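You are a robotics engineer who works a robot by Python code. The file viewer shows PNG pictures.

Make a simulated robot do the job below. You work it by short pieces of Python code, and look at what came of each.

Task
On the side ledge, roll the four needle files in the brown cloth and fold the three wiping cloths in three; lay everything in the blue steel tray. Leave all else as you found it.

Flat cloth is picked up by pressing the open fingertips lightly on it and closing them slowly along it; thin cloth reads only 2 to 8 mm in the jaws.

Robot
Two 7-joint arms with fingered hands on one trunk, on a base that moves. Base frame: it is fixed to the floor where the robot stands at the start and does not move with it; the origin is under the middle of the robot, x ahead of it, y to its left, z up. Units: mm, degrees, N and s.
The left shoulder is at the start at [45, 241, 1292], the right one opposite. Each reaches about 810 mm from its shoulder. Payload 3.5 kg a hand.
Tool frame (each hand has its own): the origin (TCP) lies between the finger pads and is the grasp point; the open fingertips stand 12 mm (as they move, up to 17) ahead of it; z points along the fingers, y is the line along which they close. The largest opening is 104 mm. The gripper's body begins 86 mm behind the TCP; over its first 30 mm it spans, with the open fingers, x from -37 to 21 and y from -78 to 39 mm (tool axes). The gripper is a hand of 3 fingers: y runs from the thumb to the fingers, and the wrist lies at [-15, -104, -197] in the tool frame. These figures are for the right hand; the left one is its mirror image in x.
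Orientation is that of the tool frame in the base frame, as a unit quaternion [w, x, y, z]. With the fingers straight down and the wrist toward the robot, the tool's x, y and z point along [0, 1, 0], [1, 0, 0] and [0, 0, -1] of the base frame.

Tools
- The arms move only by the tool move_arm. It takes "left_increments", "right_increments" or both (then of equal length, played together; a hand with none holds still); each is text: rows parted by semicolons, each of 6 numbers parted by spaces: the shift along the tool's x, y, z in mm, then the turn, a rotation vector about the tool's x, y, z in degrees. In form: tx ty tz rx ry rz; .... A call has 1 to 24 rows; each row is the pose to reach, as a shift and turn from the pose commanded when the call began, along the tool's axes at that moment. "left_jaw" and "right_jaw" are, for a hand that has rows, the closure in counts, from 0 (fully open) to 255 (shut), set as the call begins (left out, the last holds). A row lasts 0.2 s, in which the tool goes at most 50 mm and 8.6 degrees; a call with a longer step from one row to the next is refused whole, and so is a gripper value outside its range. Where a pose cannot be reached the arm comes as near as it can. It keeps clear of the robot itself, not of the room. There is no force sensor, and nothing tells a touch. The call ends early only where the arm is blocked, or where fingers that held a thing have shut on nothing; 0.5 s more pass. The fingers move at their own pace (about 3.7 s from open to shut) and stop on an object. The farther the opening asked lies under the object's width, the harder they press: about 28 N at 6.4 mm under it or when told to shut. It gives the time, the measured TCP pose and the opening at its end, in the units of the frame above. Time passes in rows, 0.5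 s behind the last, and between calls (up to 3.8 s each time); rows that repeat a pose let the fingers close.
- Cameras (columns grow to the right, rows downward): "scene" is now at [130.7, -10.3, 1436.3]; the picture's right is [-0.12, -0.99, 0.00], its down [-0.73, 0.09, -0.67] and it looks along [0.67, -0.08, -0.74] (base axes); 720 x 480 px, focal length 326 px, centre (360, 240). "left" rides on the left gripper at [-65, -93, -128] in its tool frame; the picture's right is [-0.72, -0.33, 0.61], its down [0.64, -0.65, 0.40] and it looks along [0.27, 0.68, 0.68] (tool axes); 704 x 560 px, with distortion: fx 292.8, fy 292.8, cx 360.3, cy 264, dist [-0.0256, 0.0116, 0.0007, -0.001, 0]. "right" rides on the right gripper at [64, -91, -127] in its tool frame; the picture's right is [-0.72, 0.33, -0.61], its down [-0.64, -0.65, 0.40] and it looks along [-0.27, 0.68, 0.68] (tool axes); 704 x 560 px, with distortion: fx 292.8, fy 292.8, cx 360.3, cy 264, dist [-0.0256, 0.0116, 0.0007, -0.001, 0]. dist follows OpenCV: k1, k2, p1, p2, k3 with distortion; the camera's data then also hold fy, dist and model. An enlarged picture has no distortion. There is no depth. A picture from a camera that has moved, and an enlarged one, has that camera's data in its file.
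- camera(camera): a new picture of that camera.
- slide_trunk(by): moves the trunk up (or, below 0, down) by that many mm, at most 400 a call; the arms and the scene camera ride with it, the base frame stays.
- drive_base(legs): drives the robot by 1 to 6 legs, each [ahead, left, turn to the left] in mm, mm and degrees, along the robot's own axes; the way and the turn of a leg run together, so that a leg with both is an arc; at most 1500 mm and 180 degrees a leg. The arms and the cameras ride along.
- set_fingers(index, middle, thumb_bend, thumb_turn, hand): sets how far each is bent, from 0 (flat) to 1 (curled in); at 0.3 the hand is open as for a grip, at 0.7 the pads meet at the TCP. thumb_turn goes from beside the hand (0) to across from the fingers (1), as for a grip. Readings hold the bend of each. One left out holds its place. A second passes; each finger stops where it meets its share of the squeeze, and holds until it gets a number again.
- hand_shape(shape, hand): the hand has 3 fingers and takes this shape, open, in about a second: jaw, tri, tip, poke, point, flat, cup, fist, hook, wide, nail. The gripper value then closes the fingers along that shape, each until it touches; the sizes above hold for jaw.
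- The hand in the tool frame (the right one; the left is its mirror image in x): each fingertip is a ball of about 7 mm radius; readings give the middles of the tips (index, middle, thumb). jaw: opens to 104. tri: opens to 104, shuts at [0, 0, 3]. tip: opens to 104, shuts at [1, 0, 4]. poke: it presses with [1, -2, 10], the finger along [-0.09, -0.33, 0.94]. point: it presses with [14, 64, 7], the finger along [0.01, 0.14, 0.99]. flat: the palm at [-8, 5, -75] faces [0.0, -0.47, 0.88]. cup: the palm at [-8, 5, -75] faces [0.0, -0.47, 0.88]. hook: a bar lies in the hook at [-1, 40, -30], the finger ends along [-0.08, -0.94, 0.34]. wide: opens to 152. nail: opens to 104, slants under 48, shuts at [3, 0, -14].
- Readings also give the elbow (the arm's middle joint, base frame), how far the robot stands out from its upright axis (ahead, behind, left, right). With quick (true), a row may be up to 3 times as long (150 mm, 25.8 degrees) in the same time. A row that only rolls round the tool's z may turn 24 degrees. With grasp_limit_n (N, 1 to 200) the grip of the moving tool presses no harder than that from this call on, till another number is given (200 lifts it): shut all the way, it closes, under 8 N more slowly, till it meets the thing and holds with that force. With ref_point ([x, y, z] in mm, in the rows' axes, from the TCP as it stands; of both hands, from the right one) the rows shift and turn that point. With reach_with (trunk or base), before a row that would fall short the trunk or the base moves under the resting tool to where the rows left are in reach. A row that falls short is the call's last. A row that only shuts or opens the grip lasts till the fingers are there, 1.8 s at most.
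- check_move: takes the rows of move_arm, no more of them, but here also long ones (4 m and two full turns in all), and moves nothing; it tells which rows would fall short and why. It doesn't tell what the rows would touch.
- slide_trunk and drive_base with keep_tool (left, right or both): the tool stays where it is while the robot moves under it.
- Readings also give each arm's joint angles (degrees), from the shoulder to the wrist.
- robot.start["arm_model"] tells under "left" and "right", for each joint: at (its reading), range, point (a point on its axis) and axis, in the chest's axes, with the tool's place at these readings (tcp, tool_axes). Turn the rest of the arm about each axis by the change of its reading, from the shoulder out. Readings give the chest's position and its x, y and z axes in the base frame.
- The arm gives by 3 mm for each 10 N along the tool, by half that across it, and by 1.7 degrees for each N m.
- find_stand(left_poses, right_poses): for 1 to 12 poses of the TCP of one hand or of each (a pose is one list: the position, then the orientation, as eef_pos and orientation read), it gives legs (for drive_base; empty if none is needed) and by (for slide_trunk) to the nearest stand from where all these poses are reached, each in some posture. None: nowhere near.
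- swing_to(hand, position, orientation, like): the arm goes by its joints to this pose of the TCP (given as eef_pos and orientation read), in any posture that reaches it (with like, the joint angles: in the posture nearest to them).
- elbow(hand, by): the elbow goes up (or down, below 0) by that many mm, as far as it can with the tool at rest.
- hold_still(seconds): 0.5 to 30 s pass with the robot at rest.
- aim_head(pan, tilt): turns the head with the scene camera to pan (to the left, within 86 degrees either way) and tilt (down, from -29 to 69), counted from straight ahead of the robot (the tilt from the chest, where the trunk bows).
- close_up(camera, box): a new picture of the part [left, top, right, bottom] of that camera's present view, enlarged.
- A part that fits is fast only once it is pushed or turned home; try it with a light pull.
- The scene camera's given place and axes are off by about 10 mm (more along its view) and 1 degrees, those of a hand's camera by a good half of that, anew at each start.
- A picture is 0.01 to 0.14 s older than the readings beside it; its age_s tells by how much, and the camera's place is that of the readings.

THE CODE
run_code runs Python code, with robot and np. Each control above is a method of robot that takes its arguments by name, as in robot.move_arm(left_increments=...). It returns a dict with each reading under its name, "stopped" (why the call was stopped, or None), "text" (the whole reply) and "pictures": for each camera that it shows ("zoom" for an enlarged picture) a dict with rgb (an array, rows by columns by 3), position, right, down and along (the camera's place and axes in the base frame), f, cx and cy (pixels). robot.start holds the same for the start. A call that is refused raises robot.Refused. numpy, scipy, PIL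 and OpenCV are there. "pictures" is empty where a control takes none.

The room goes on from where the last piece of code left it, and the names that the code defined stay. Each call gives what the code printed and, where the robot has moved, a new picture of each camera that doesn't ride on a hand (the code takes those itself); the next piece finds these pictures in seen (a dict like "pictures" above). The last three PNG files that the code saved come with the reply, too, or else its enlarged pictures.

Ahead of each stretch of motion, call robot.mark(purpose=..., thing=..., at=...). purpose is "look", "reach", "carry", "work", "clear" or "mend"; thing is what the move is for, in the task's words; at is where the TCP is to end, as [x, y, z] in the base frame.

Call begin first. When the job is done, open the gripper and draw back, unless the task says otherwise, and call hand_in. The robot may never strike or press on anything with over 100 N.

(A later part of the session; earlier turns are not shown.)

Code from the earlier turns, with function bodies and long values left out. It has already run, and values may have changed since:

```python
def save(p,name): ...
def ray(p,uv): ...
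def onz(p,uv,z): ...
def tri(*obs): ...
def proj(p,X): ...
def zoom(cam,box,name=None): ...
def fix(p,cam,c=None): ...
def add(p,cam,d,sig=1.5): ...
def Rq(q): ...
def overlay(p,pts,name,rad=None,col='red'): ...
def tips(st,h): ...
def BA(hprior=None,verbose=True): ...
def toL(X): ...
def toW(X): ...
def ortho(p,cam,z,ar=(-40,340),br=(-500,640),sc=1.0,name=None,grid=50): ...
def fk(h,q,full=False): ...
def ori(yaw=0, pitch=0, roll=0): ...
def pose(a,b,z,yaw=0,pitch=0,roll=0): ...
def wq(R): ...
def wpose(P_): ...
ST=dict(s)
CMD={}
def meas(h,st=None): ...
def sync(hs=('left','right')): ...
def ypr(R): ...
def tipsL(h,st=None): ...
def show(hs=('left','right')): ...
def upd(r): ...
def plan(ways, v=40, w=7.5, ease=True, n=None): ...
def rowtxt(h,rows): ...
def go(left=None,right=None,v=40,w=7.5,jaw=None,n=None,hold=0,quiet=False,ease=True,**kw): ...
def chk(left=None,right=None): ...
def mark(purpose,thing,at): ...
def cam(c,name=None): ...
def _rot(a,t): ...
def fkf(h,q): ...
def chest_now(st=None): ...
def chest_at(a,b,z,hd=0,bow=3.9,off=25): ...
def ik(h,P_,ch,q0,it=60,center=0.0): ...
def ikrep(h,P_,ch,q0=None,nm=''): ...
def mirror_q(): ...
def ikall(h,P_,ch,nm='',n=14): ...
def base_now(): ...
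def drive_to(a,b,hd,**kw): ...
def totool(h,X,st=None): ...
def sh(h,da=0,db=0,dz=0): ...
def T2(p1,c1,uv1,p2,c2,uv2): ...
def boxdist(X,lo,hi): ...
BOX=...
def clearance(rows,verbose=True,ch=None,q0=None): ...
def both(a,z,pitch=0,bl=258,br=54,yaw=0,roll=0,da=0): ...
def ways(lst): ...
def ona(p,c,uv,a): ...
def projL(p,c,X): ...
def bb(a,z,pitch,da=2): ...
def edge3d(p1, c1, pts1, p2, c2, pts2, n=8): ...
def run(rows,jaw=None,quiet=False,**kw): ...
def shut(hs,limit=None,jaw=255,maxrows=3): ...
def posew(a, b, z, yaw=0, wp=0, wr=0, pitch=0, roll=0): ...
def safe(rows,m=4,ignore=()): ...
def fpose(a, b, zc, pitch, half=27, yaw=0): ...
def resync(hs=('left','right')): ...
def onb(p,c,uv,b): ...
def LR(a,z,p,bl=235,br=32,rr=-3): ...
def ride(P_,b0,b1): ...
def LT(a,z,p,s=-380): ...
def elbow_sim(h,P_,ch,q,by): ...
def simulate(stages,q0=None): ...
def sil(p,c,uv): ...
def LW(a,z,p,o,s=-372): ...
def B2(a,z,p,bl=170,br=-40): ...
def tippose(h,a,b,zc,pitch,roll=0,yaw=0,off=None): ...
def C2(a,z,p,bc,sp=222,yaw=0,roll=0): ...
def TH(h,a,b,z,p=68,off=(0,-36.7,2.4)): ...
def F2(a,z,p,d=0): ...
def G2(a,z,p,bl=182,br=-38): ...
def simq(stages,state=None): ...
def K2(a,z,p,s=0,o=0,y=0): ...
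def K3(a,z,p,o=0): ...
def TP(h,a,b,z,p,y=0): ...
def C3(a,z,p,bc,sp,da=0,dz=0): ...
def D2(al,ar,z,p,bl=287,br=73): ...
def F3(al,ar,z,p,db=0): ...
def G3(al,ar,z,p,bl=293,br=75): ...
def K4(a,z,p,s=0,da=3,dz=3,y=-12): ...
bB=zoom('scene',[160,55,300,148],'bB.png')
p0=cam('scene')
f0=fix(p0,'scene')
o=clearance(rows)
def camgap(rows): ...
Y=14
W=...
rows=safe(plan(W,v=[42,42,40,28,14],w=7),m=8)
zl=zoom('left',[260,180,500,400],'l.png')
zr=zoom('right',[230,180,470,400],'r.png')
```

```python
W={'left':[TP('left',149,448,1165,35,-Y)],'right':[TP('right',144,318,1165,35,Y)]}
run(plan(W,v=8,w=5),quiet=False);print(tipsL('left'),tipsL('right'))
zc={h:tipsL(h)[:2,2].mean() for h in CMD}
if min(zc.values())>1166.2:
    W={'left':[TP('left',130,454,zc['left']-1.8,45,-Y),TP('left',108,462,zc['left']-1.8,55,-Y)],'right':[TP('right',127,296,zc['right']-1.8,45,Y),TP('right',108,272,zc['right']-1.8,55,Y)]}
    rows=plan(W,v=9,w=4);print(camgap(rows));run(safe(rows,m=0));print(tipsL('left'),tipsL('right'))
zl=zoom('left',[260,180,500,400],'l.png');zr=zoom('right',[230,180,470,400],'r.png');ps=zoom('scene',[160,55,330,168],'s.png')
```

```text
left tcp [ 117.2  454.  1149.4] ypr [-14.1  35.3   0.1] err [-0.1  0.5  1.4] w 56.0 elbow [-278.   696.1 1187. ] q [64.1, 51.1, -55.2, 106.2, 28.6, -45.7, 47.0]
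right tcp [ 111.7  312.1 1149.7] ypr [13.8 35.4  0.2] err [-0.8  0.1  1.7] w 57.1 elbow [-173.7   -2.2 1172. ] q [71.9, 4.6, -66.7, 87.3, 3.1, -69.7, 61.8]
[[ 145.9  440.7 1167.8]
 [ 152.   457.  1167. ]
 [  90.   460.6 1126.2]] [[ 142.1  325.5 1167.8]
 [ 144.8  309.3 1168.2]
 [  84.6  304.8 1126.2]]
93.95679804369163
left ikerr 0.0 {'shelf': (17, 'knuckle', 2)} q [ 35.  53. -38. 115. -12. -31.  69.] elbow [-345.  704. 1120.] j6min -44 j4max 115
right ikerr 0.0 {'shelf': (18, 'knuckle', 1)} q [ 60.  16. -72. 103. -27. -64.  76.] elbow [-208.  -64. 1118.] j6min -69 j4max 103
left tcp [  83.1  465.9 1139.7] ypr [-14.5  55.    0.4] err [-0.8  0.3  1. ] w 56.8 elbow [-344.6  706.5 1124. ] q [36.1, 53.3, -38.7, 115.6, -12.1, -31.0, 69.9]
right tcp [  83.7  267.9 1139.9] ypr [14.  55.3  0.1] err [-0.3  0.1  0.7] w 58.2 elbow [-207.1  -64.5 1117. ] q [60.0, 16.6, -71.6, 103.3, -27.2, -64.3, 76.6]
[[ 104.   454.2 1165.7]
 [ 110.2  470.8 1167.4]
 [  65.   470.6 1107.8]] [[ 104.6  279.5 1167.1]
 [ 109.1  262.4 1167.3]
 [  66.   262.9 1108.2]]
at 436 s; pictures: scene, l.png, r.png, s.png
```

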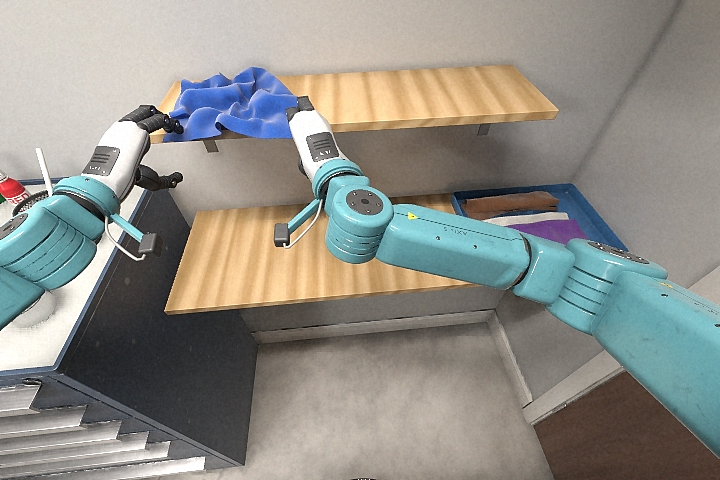

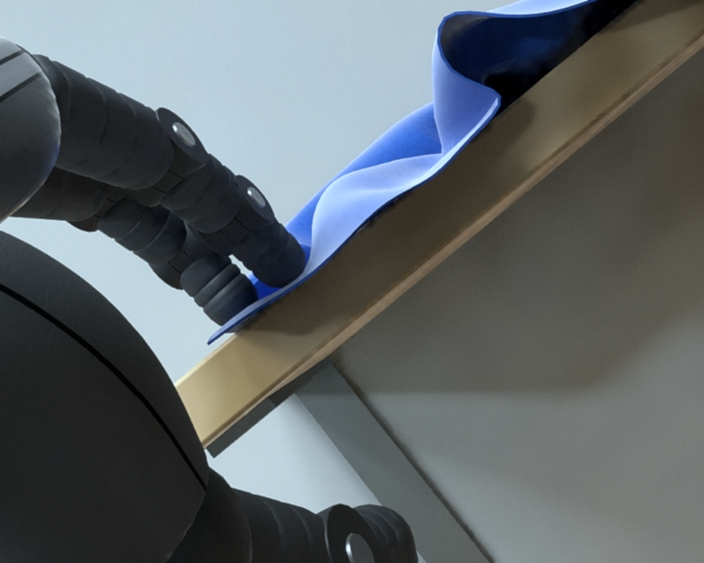

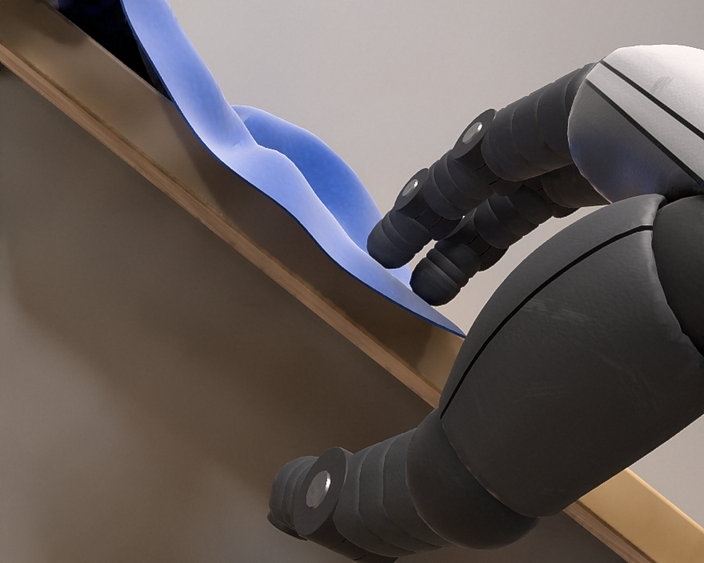

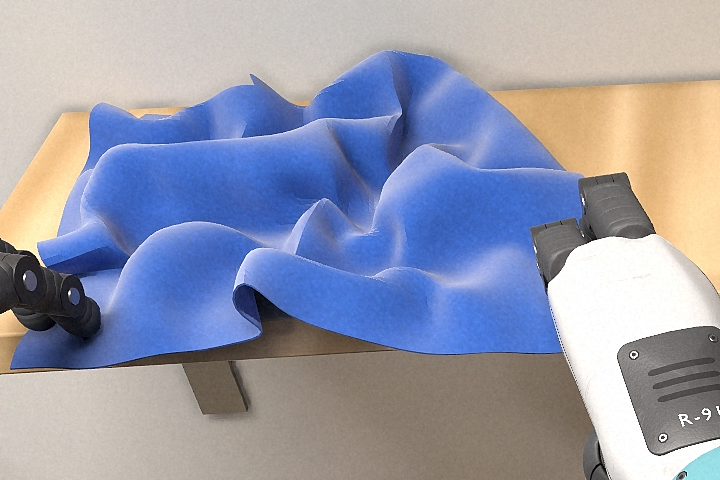

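```python
run(plan({'left':[TP('left',108,462,1171,55,-5)],'right':[TP('right',108,271,1171,55,5)]},v=5,w=5),quiet=True)
rows=plan({'left':[pose(97,460,1165,-3,55)],'right':[pose(97,272,1165,3,55)]},n=9,ease=False)
for h in rows: rows[h]=rows[h]+[rows[h][-1]]*3
print(camgap(rows))
run(rows,jaw={'left':255,'right':255},grasp_limit_n=15)
print(ST['left_fingertips'],ST['right_fingertips'])
zl=zoom('left',[280,220,480,400],'l.png');zr=zoom('right',[250,220,450,400],'r.png');ps=zoom('scene',[160,55,330,168],'s.png')
```

```text
75.66671115161476
left tcp [  95.9  459.6 1167.1] ypr [-3.1 55.3 -0.1] err [-1.1 -0.4  2.1] w 0.0 elbow [-312.4  677.3 1111. ] q [41.4, 45.4, -40.4, 117.7, -14.1, -49.5, 65.6]
right tcp [  97.2  271.3 1167.9] ypr [ 2.8 55.4  0.5] err [ 0.2 -0.7  2.9] w 0.0 elbow [-195.4  -18.  1127. ] q [62.6, 7.7, -69.8, 97.1, -29.0, -76.4, 73.4]
[[-7.2, 4.1, 3.8], [12.0, 1.8, 5.8], [-0.4, -9.0, 5.4]] [[6.4, 3.8, 5.2], [-11.0, 1.9, 4.9], [0.2, -7.9, 5.3]]
at 441 s; pictures: scene, l.png, r.png, s.png
```

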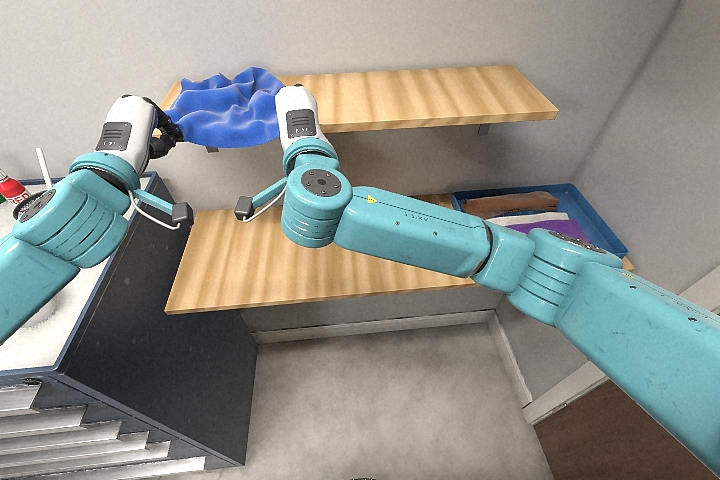

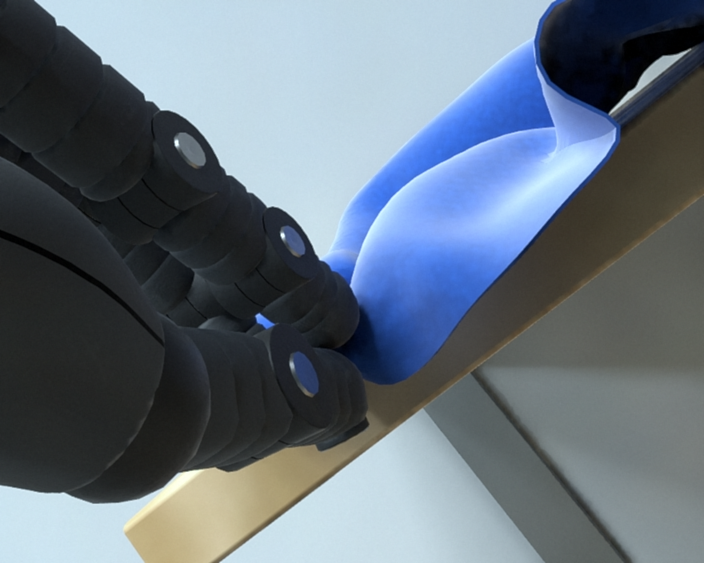

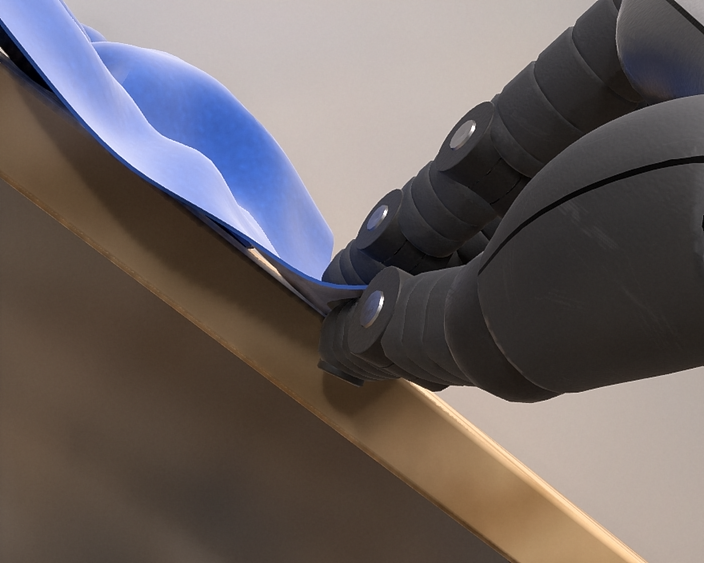

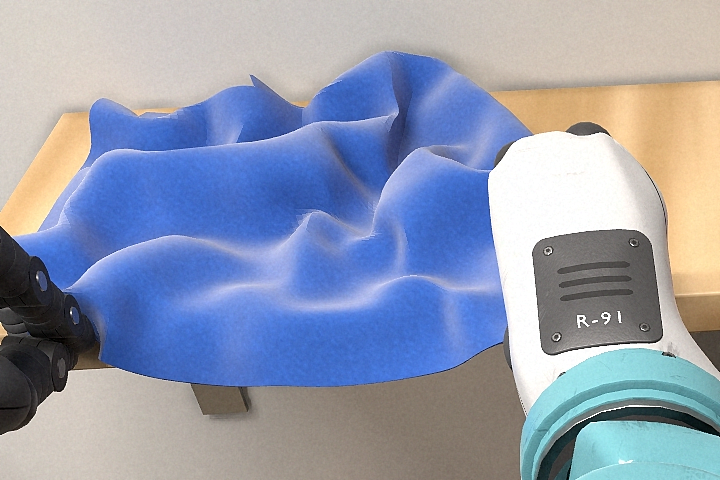

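```python
zl=zoom('left',[310,260,430,380],'l.png');zr=zoom('right',[0,0,160,130],'r.png');ps=zoom('scene',[140,95,210,160],'s.png');resync() if 0 else None
```

```text
at 441 s; pictures: l.png, r.png, s.png
```

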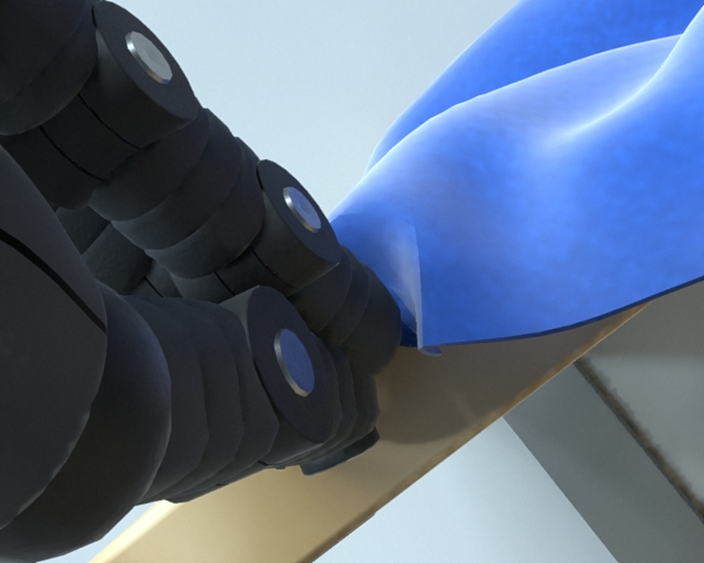

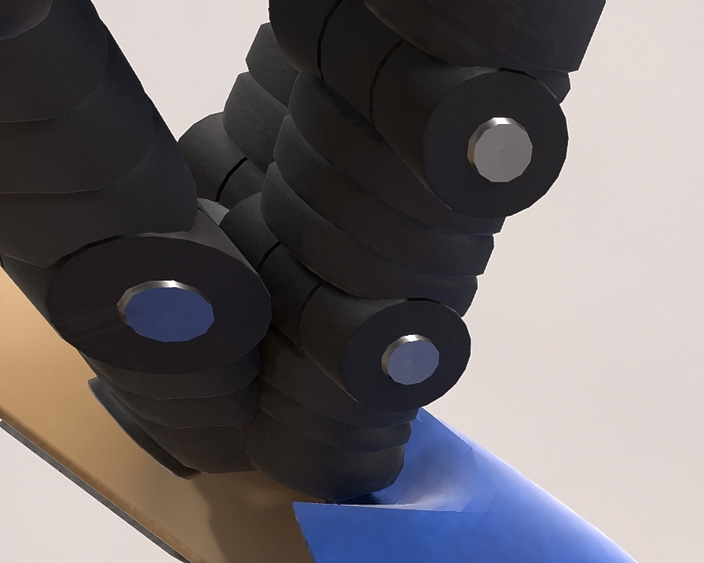

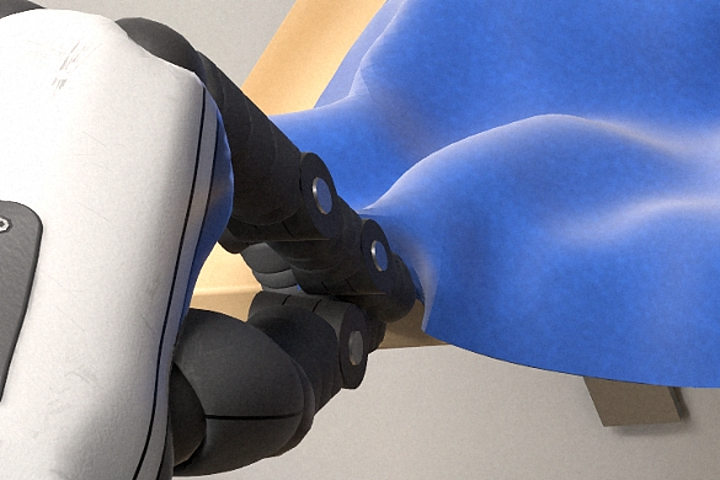

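```python
mark('mend','blue wiping cloth, left front corner',[60,462,1172])
rows=plan({'left':[pose(88,463,1170,-3,55),pose(58,462,1172,-5,55)]},v=[5,10],w=5)
run(safe(rows,m=0),jaw={'left':128})
zl=zoom('left',[330,200,530,400],'l.png');zr=zoom('right',[20,10,220,170],'r.png');ps=zoom('scene',[150,75,260,160],'s.png');print(ST['right_fingertips'])
```

```text
left ikerr 0.0 {'shelf': (42, 'knuckle', 0)} q [ 37.  51. -38. 126. -13. -51.  67.] elbow [-337.  699. 1120.] j6min -51 j4max 126
left tcp [  57.2  462.2 1172.5] ypr [-4.5 55.1 -0.2] err [-0.8  0.2  0.5] w 51.0 elbow [-337.   697.6 1117. ] q [36.8, 50.8, -37.8, 126.8, -12.7, -52.0, 66.5]
[[5.4, 4.2, 5.4], [-11.0, 1.9, 4.9], [-0.9, -7.1, 4.6]]
at 443 s; pictures: scene, l.png, r.png, s.png
```

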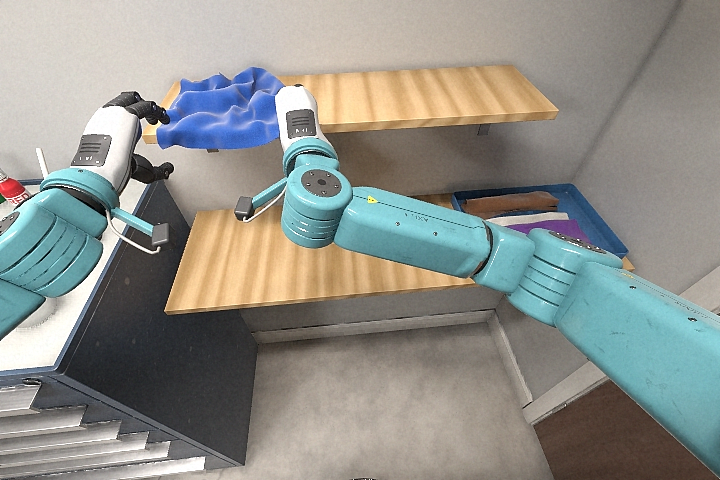

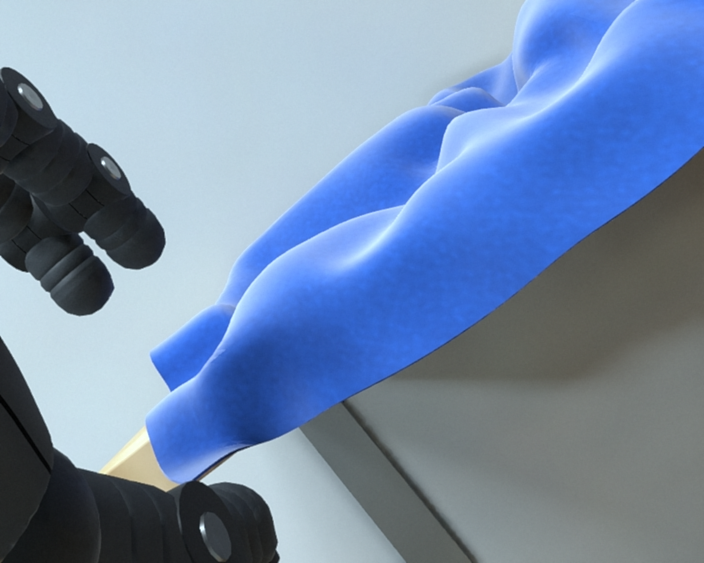

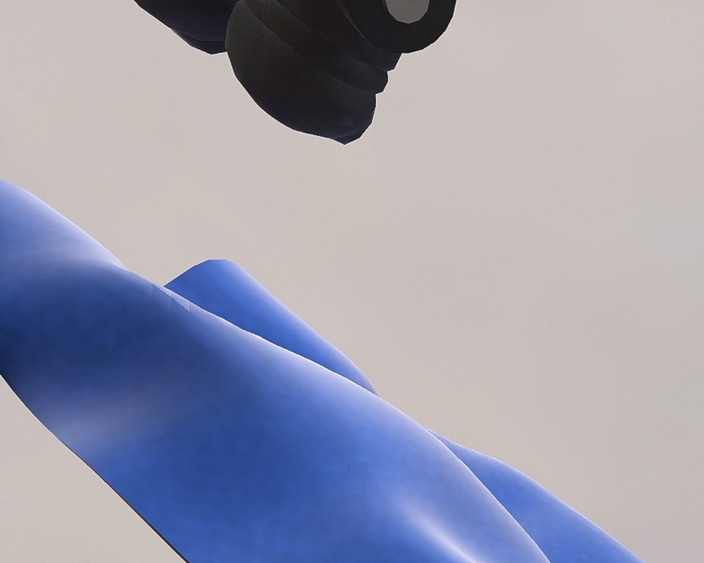

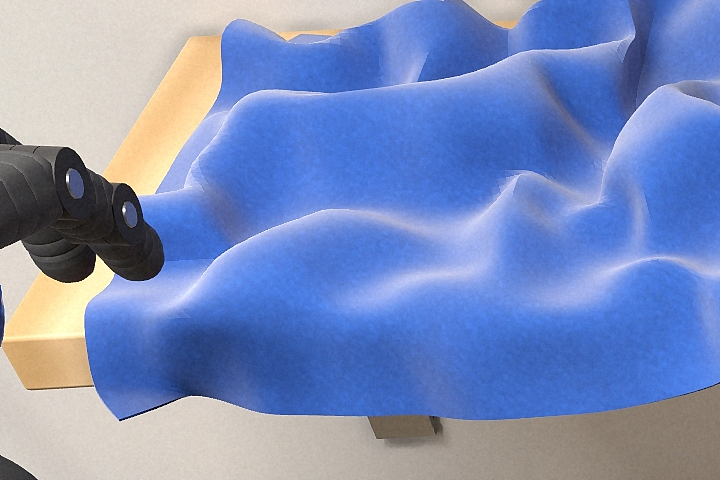

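```python
eS=[(120,419),(160,406),(192,396),(220,402),(250,412),(300,415),(420,417)]
print(edge3d(zl,'left',[(197,481),(220,461),(243,447),(290,432),(340,403),(420,358)],ps,'scene',eS).round(1))
print(edge3d(zl,'left',[(146,420),(152,447),(165,473),(180,483)],ps,'scene',[(100,292),(85,310),(86,345),(94,385),(120,419)]).round(1))
for a in (88,94,100): print(a,ona(ps,'scene',(120,419),a).round(1))
print(ST['left_fingertips'],tipsL('left'))
print('shelf',toL(onz(fix(ps,'scene'),(40,338),1159)),ona(ps,'scene',(55,388),107))
```

```text
[[  82.9  479.1 1147.5    0. ]
 [  86.4  473.3 1147.4    0.1]
 [  91.8  468.7 1146.1    0. ]
 [  95.7  458.7 1141.8    0. ]
 [  90.   444.1 1141.3    0.1]
 [  91.2  424.  1138.4    0.2]]
[[ 104.2  488.8 1164.     0. ]
 [  79.5  481.3 1159.6    0.1]
 [ 124.1  501.8 1148.7    0. ]
 [ 160.6  515.3 1139.4    0. ]]
88 [  88.   484.1 1143.8]
94 [  94.   487.4 1140.1]
100 [ 100.   490.8 1136.4]
[[-6.6, 33.3, 4.4], [11.5, 33.4, 3.5], [0.6, -34.3, 3.3]] [[  79.3  453.8 1197.3]
 [  80.1  471.9 1197.9]
 [  40.4  464.1 1142.5]]
shelf [ 106.2  503.8 1159. ] [ 107.   507.6 1143.1]
at 443 s; pictures: none, as the robot has not moved
```

```python
tl=np.array(ST['left_fingertips'][2])
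W={'left':[TH('left',a,470,z,p,tl) for a,z,p in [(68,1126,63),(94,1126,68),(97,1131,68),(97.5,1140,68),(97,1152,68)]]}
rows=plan(W,v=[14,12,6,6,6],w=6);safe(rows,m=0);print(camgap({'left':rows['left'],'right':[CMD['right']]*len(rows['left'])}))
run(rows);print(tipsL('left'))
zl=zoom('left',[280,250,480,450],'l.png');ps=zoom('scene',[140,85,250,170],'s.png')
```

```text
left ikerr 0.0 {'shelf': (34, 'knuckle', 4)} q [ 35.  39. -35. 113. -37. -42.  75.] elbow [-322.  654. 1079.] j6min -50 j4max 125
79.97140023992769
left tcp [ 106.1  469.5 1184.9] ypr [-0.1 67.9  0.2] err [-0.7  0.1 -0.1] w 51.0 elbow [-321.   655.6 1080. ] q [34.9, 39.7, -35.3, 113.7, -37.2, -42.8, 75.3]
[[ 122.7  462.9 1214.1]
 [ 121.9  481.  1214.5]
 [  96.2  470.1 1151.9]]
at 445 s; pictures: scene, l.png, s.png
```

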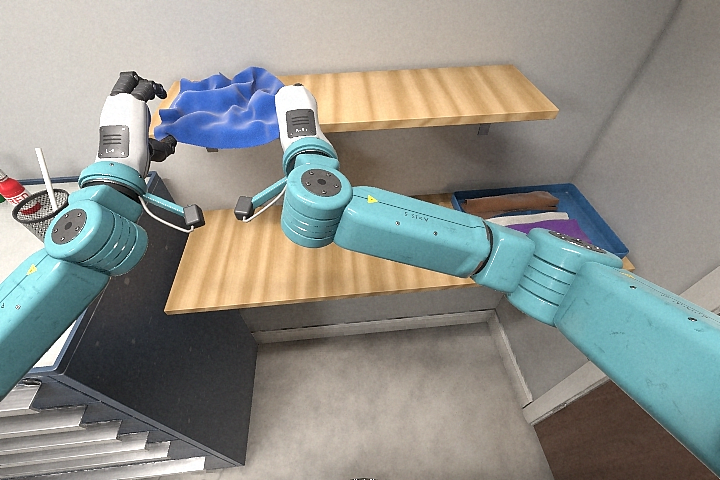

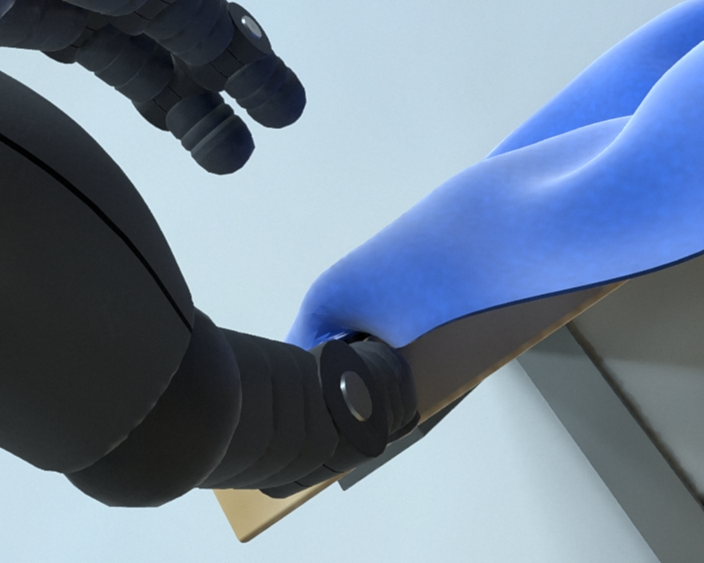

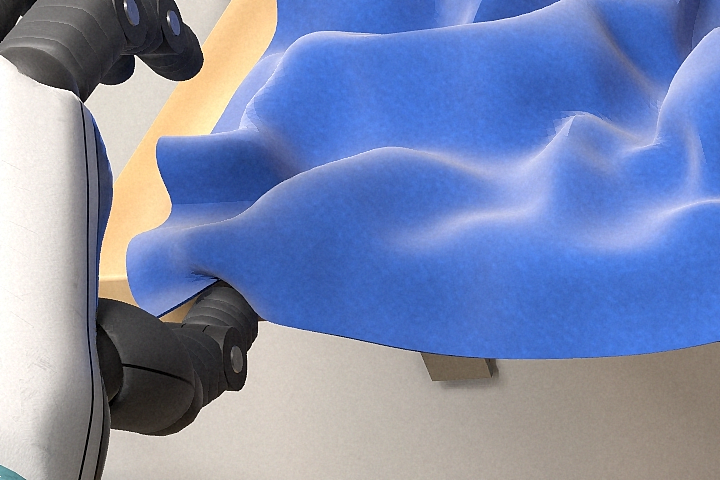

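```python
ol=np.array(ST['left_fingertips'][:2]).mean(0)
def TPl(a,b,z,p): return tippose('left',a,b,z,p,off=ol)
rows=plan({'left':[TPl(117,472,1182,64),TPl(116,472,1165.4,62),TPl(108.5,472,1165.4,62)]},v=[14,7,5],w=5);safe(rows,m=0)
run(rows);print(tipsL('left'))
zl=zoom('left',[260,180,500,400],'l.png');ps=zoom('scene',[140,85,250,170],'s.png')
```

```text
left ikerr 0.0 {'shelf': (21, 'knuckle', 5)} q [ 31.  42. -37. 116. -35. -45.  75.] elbow [-340.  663. 1074.] j6min -45 j4max 116
left tcp [  88.8  469.7 1139.1] ypr [ 0.5 62.2 -0.4] err [-0.5  0.2  1.3] w 52.4 elbow [-339.6  663.7 1075. ] q [30.6, 41.7, -36.7, 115.9, -35.2, -45.2, 75.5]
[[ 108.2  464.3 1167.2]
 [ 109.   481.2 1168.3]
 [  75.8  470.2 1107.2]]
at 448 s; pictures: scene, l.png, s.png
```

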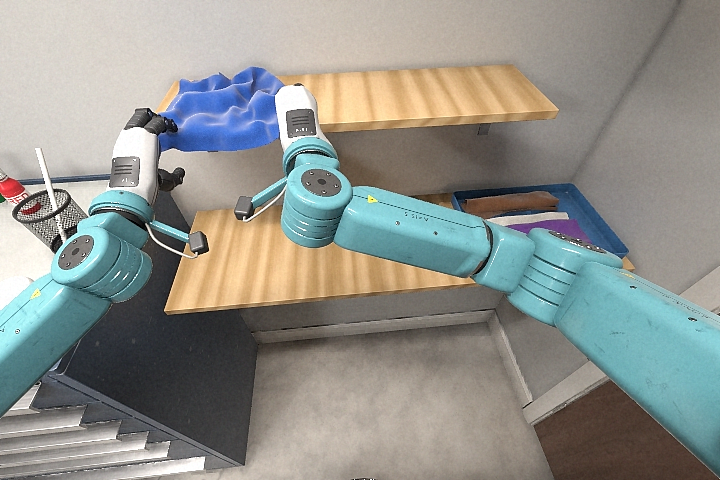

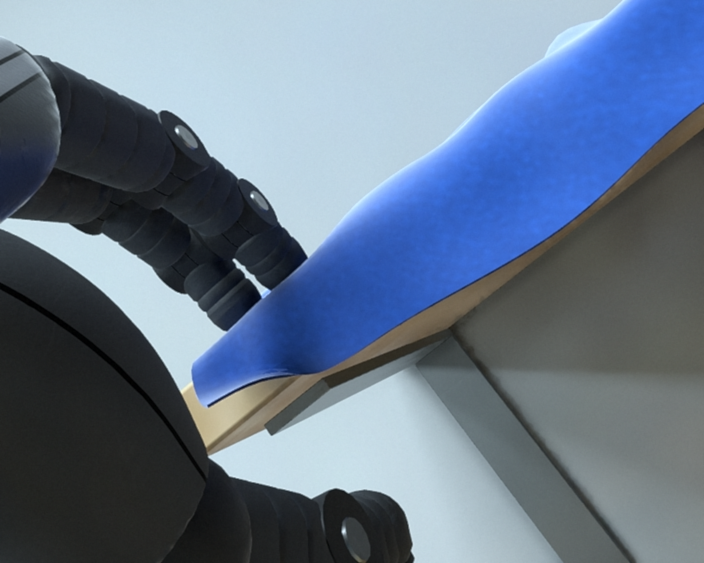

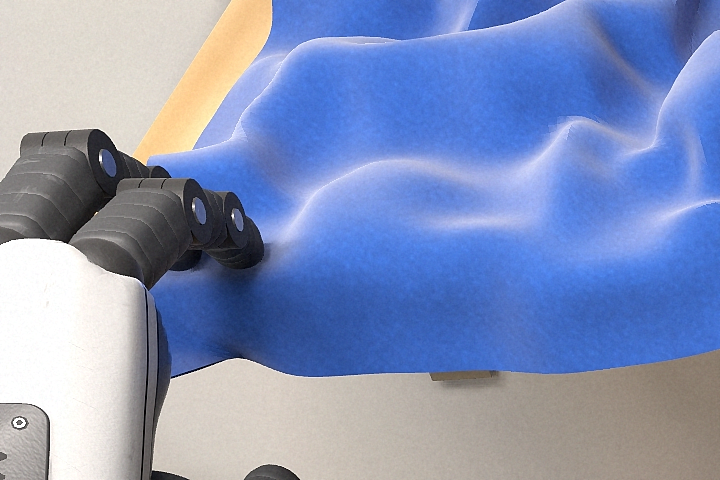

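```python
eS=[(120,392),(170,377),(210,364),(240,357),(270,365),(300,375),(400,374),(520,371)]
print(edge3d(zl,'left',[(209,407),(235,391),(265,379),(300,375),(330,368),(400,325),(500,268)],ps,'scene',eS).round(1))
for a in (80,86,92): print(a,ona(zl,'left',(209,407),a).round(1),ona(zl,'left',(265,379),a).round(1))
```

```text
[[  75.1  482.7 1146.     0.1]
 [  78.5  477.4 1145.7    0.1]
 [  83.6  472.8 1144.5    0. ]
 [  90.8  468.9 1141.6    0. ]
 [  91.1  462.3 1138.8    0. ]
 [  87.6  443.2 1136.3    0. ]
 [  90.3  420.9 1133.3    0.1]]
80 [  80.   485.5 1146.9] [  80.   471.  1143.9]
86 [  86.   489.1 1148. ] [  86.   474.  1144.9]
92 [  92.   492.7 1149.2] [  92.   477.  1145.9]
at 448 s; pictures: none, as the robot has not moved
```

```python
rows=plan({'left':[TPl(110,472,1172,62),TPl(121,472,1172,62),TPl(123,472,1165.4,62),TPl(108.5,472,1165.4,62)]},v=[6,8,5,6],w=5);safe(rows,m=0)
run(rows);print(tipsL('left'))
zl=zoom('left',[260,200,500,420],'l.png');ps=zoom('scene',[140,95,250,180],'s.png')
```

```text
left ikerr 0.0 {'shelf': (16, 'knuckle', 4)} q [ 31.  42. -37. 116. -35. -45.  75.] elbow [-340.  663. 1075.] j6min -45 j4max 116
left tcp [  88.6  469.8 1139.1] ypr [ 0.5 62.2 -0.4] err [-0.7  0.2  1.3] w 52.6 elbow [-340.2  661.6 1073. ] q [30.2, 41.4, -36.0, 115.9, -35.1, -44.9, 74.9]
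[[ 108.   464.4 1167.2]
 [ 107.8  479.8 1167.2]
 [  75.5  470.2 1107.2]]
at 450 s; pictures: scene, l.png, s.png
```

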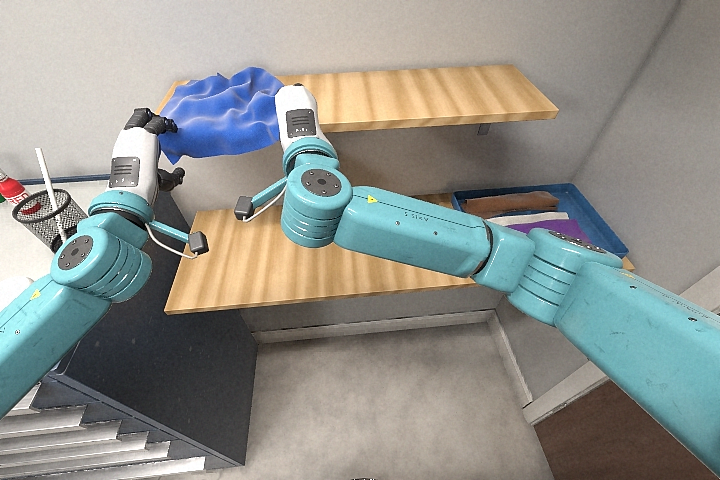

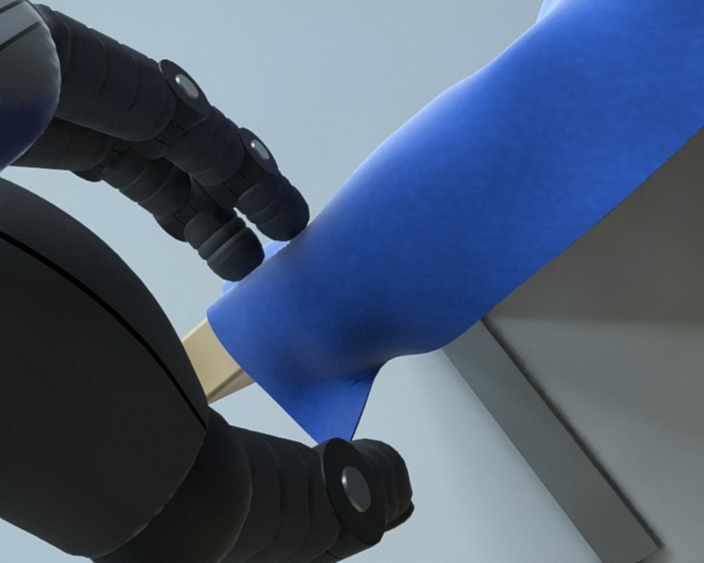

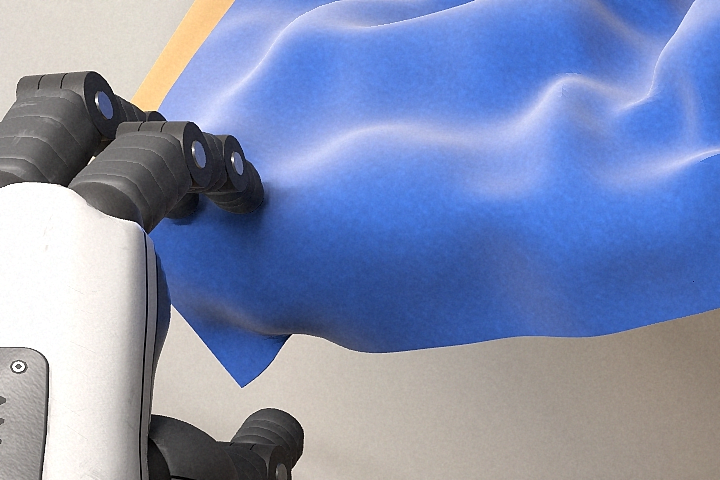

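```python
print(T2(zl,'left',(343,466),ps,'scene',(242,387)))
print('front',edge3d(zl,'left',[(353,438),(365,402),(382,365),(410,355),(440,349),(480,321),(560,255)],ps,'scene',[(242,387),(268,363),(292,334),(320,339),(350,349),(390,352),(460,345),(530,336)]).round(1))
print('side',edge3d(zl,'left',[(315,440),(280,405),(245,370),(215,335)],ps,'scene',[(242,387),(205,345),(171,303),(150,270)]).round(1))
```

```text
(array([  93. ,  480.6, 1112.5]), np.float64(0.2040724529384902))
front [[  94.5  475.5 1115.8    0. ]
 [  96.3  469.2 1120.2    0. ]
 [  99.6  462.4 1124.3    0.1]
 [  99.1  455.6 1122.5    0.1]
 [  97.9  449.  1119.8    0.1]
 [  95.5  438.  1119.5    0. ]
 [  94.8  417.2 1120.6    0.1]]
side [[  90.6  481.2 1120.1    0. ]
 [  89.5  483.  1130.2    0. ]
 [  90.6  486.2 1141.     0. ]
 [  92.3  488.5 1151.8    0.2]]
at 450 s; pictures: none, as the robot has not moved
```

```python
tl=np.array([0.3,-40.3,3.4])
W={'left':[TH('left',a,468,z,p,tl) for a,z,p in [(76,1102,65),(94,1102,68),(112,1105,68),(112,1114,68),(103,1118,68),(93,1125,68),(84,1136,68),(77,1150,68)]]}
rows=plan(W,v=[3,10,10,7,7,7,8,8],w=3);safe(rows,m=0);print(len(rows['left']),camgap({'left':rows['left'],'right':[CMD['right']]*len(rows['left'])}))
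run(rows,jaw={'left':97});print(tipsL('left'))
zl=zoom('left',[280,250,480,450],'l.png');ps=zoom('scene',[130,85,240,170],'s.png')
```

```text
left ikerr 0.0 {'shelf': (11, 'knuckle', 4)} q [ 33.  41. -35. 118. -36. -45.  74.] elbow [-331.  661. 1079.] j6min -45 j4max 118
14 76.10489016298622
left tcp [  89.   467.1 1188.7] ypr [-0.2 68.   0.4] err [ 0.  -0.6  0.1] w 65.5 elbow [-329.2  662.4 1081. ] q [33.4, 41.3, -35.4, 118.0, -36.7, -45.5, 74.6]
[[ 107.7  460.7 1223.5]
 [ 108.   477.9 1224.1]
 [  76.7  467.  1151.3]]
at 455 s; pictures: scene, l.png, s.png
```

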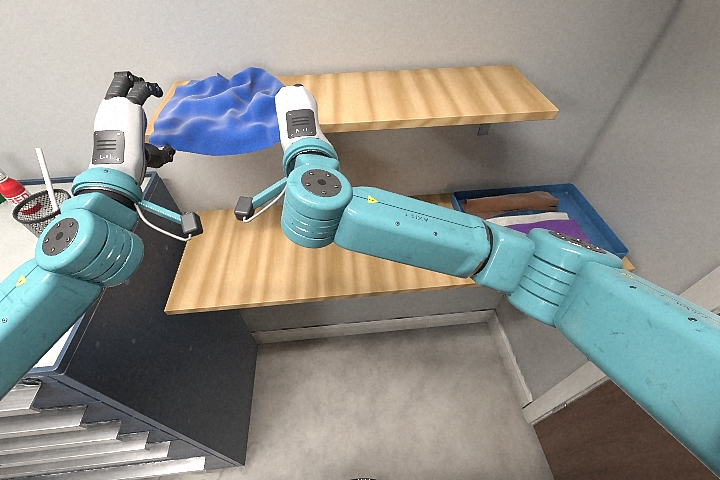

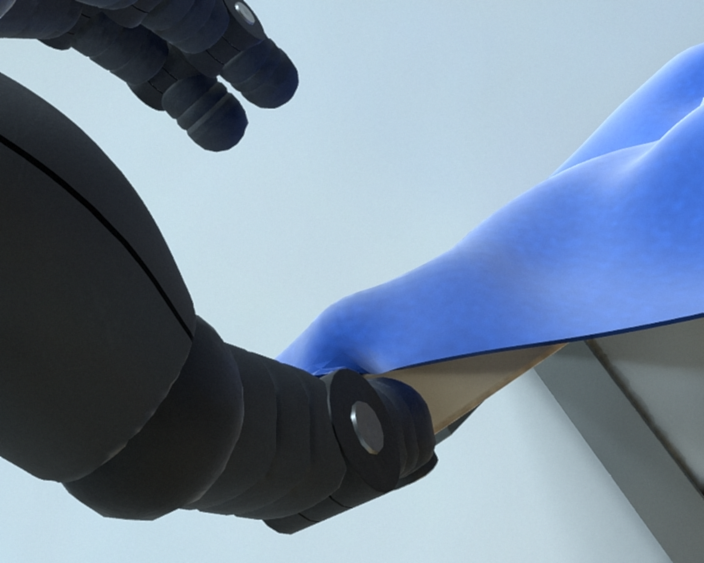

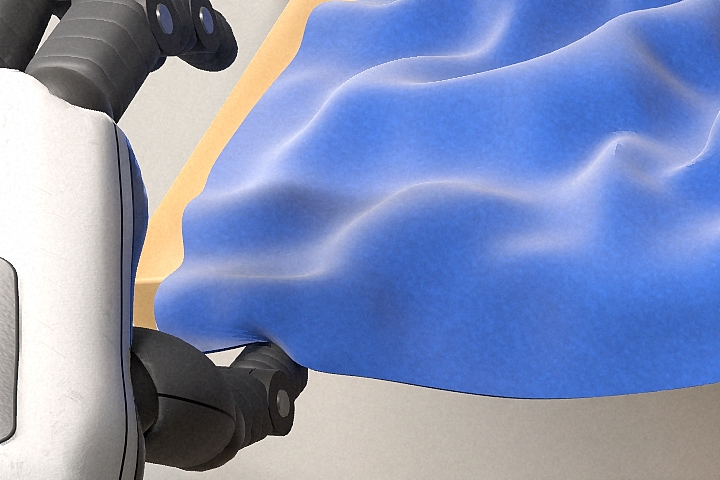

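```python
rl=plan({'left':[pose(78,467,1163,0,68)]},n=12,ease=False)['left']
run({'left':rl+[rl[-1]]*2},jaw={'left':255},grasp_limit_n=15)
print(ST['left_fingertips'],ST['right_fingertips'])
zl=zoom('left',[310,260,430,380],'l.png');ps=zoom('scene',[130,85,240,170],'s.png');zr=zoom('right',[290,260,410,380],'r.png')
```

```text
left tcp [  77.7  467.  1163.2] ypr [-0.3 67.9  0.5] err [-0.3 -0.   0.2] w 0.0 elbow [-348.   659.3 1068. ] q [28.0, 40.7, -34.3, 118.3, -42.5, -44.0, 77.7]
[[-4.9, 3.4, 4.3], [11.1, 1.0, 4.1], [2.1, -8.0, 4.2]] [[5.4, 4.2, 5.4], [-11.0, 1.9, 4.9], [-0.9, -7.1, 4.6]]
at 459 s; pictures: scene, l.png, s.png, r.png
```

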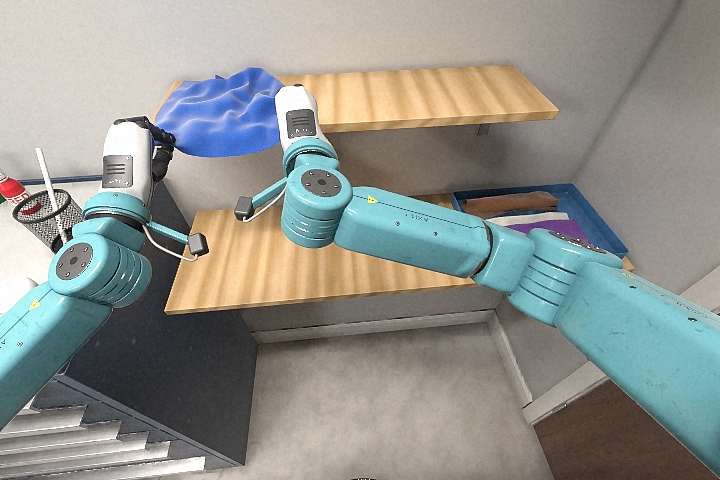

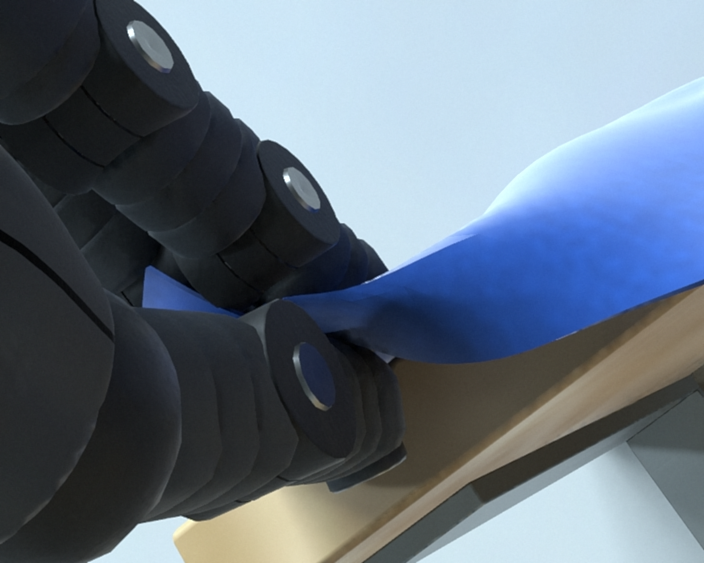

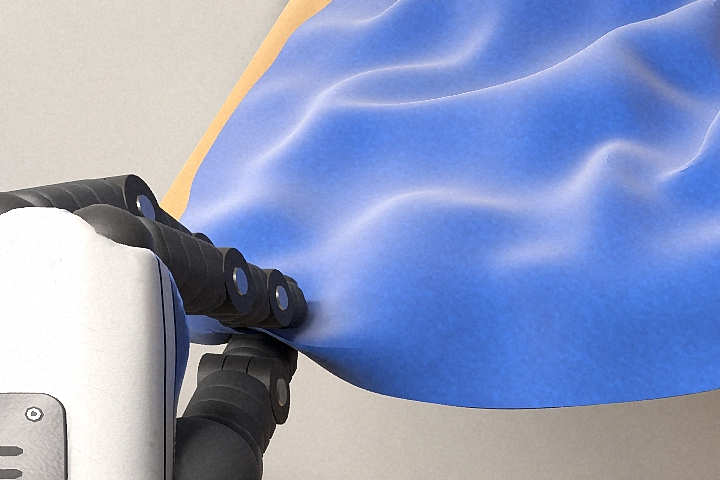

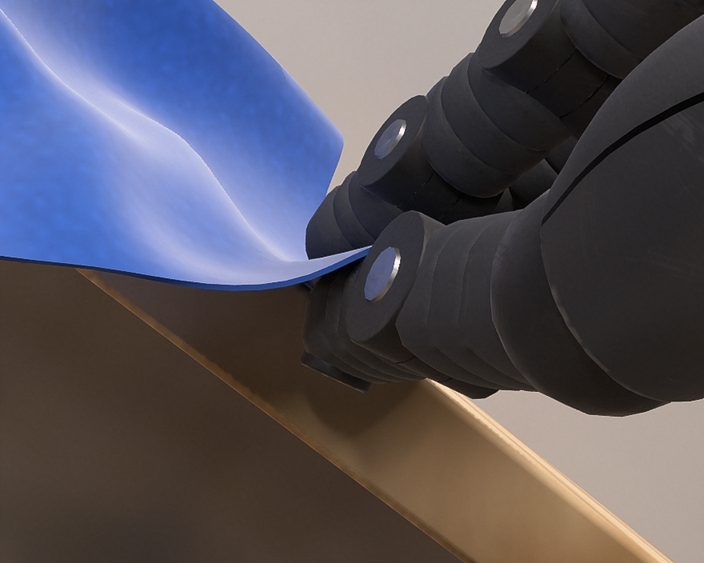

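```python
mark('carry','blue wiping cloth, from the shelf to the side ledge',[-26,235,1100])
W={'left':[pose(78,467,1167,0,67),pose(70,463,1196,0,58),pose(36,442,1245,0,46)],
   'right':[pose(96,272,1171,3,55),pose(82,266,1198,1,52),pose(36,238,1245,0,46)]}
rows=safe(plan(W,v=[3,14,22],w=6,ease=True),m=5);run(rows)
print(ST['left_fingertips'],ST['right_fingertips'])
pl=cam('left','l.png');pr=cam('right','r.png');ps=zoom('scene',[110,20,350,180],'s.png')
```

```text
left ikerr 0.0 {} q [ 56.  43. -37. 132.   9. -81.  53.] elbow [-271.  670. 1150.] j6min -81 j4max 132
right ikerr 0.0 {'shelf': (41, 'knuckle', 0)} q [ 69.   7. -60. 114. -13. -99.  57.] elbow [-179.  -16. 1160.] j6min -99 j4max 114
left tcp [  35.9  441.5 1244.3] ypr [-0.  45.9 -0. ] err [-0.1 -0.5 -0.7] w 0.0 elbow [-269.5  669.1 1149. ] q [55.6, 43.1, -37.2, 132.6, 8.8, -81.0, 52.7]
right tcp [  36.1  237.5 1245.3] ypr [-0.2 45.9  0.3] err [ 0.1 -0.5  0.3] w 0.0 elbow [-178.7  -15.2 1159. ] q [68.7, 6.8, -59.3, 114.5, -13.0, -99.3, 56.9]
[[-4.6, 3.1, 4.3], [11.1, 1.0, 4.1], [2.1, -8.0, 4.2]] [[5.4, 4.2, 5.4], [-11.6, 1.4, 5.2], [-0.9, -7.1, 4.6]]
at 462 s; pictures: scene, l.png, r.png, s.png
```

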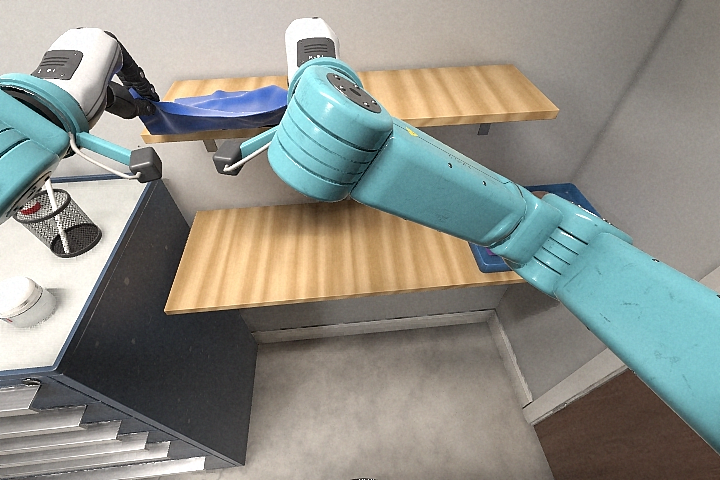

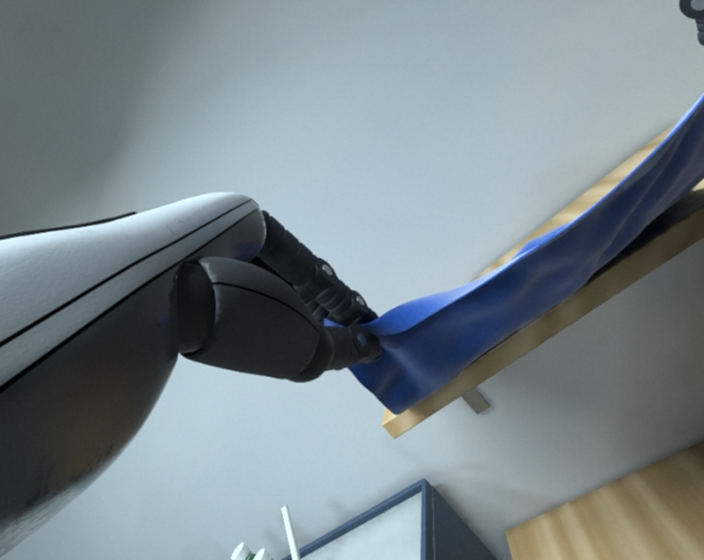

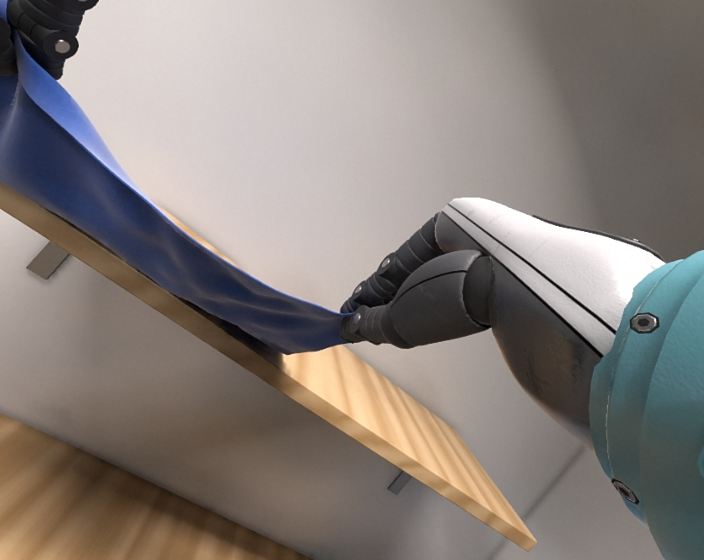

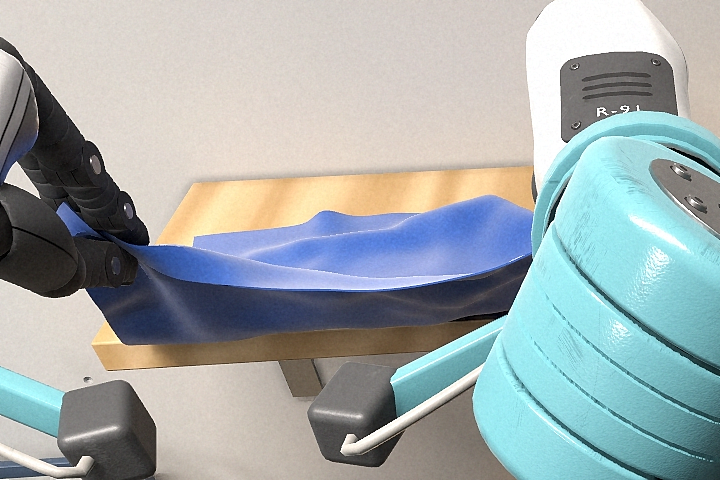

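```python
W=ways([C2(25,1300,52,305,209),C2(4,1335,56,275,211),C2(-10,1210,38,242,213),C2(-26,1100,22,235,213)])
rows=safe(plan(W,v=24,w=6));run(rows)
print(ST['left_fingertips'],ST['right_fingertips'])
ps=zoom('scene',[235,185,435,318],'s.png');pl=cam('left','l.png');pr=cam('right','r.png')
```

```text
left ikerr 0.0 {} q [  51.   26.  -52.  131.    6. -102.   57.] elbow [-248.  589. 1097.] j6min -104 j4max 136
right ikerr 0.0 {} q [  49.   25.  -50.  132.    4. -104.   56.] elbow [-246. -115. 1089.] j6min -107 j4max 135
left tcp [ -25.6  340.8 1099.7] ypr [ 0.  22.1  0.2] err [ 0.4 -0.7 -0.3] w 0.0 elbow [-248.2  588.5 1097. ] q [51.1, 26.2, -52.4, 131.0, 5.7, -102.3, 57.6]
right tcp [ -25.2  128.3 1099.5] ypr [-0.  22.1  0.3] err [ 0.8 -0.2 -0.5] w 0.0 elbow [-246.2 -116.5 1089. ] q [48.9, 25.8, -50.1, 131.9, 4.4, -103.0, 56.1]
[[-4.7, 2.1, 4.7], [10.8, 1.6, 5.2], [3.7, -6.9, 3.2]] [[5.4, 4.2, 5.4], [-11.6, 1.4, 5.2], [-0.8, -4.5, 4.4]]
at 470 s; pictures: scene, s.png, l.png, r.png
```

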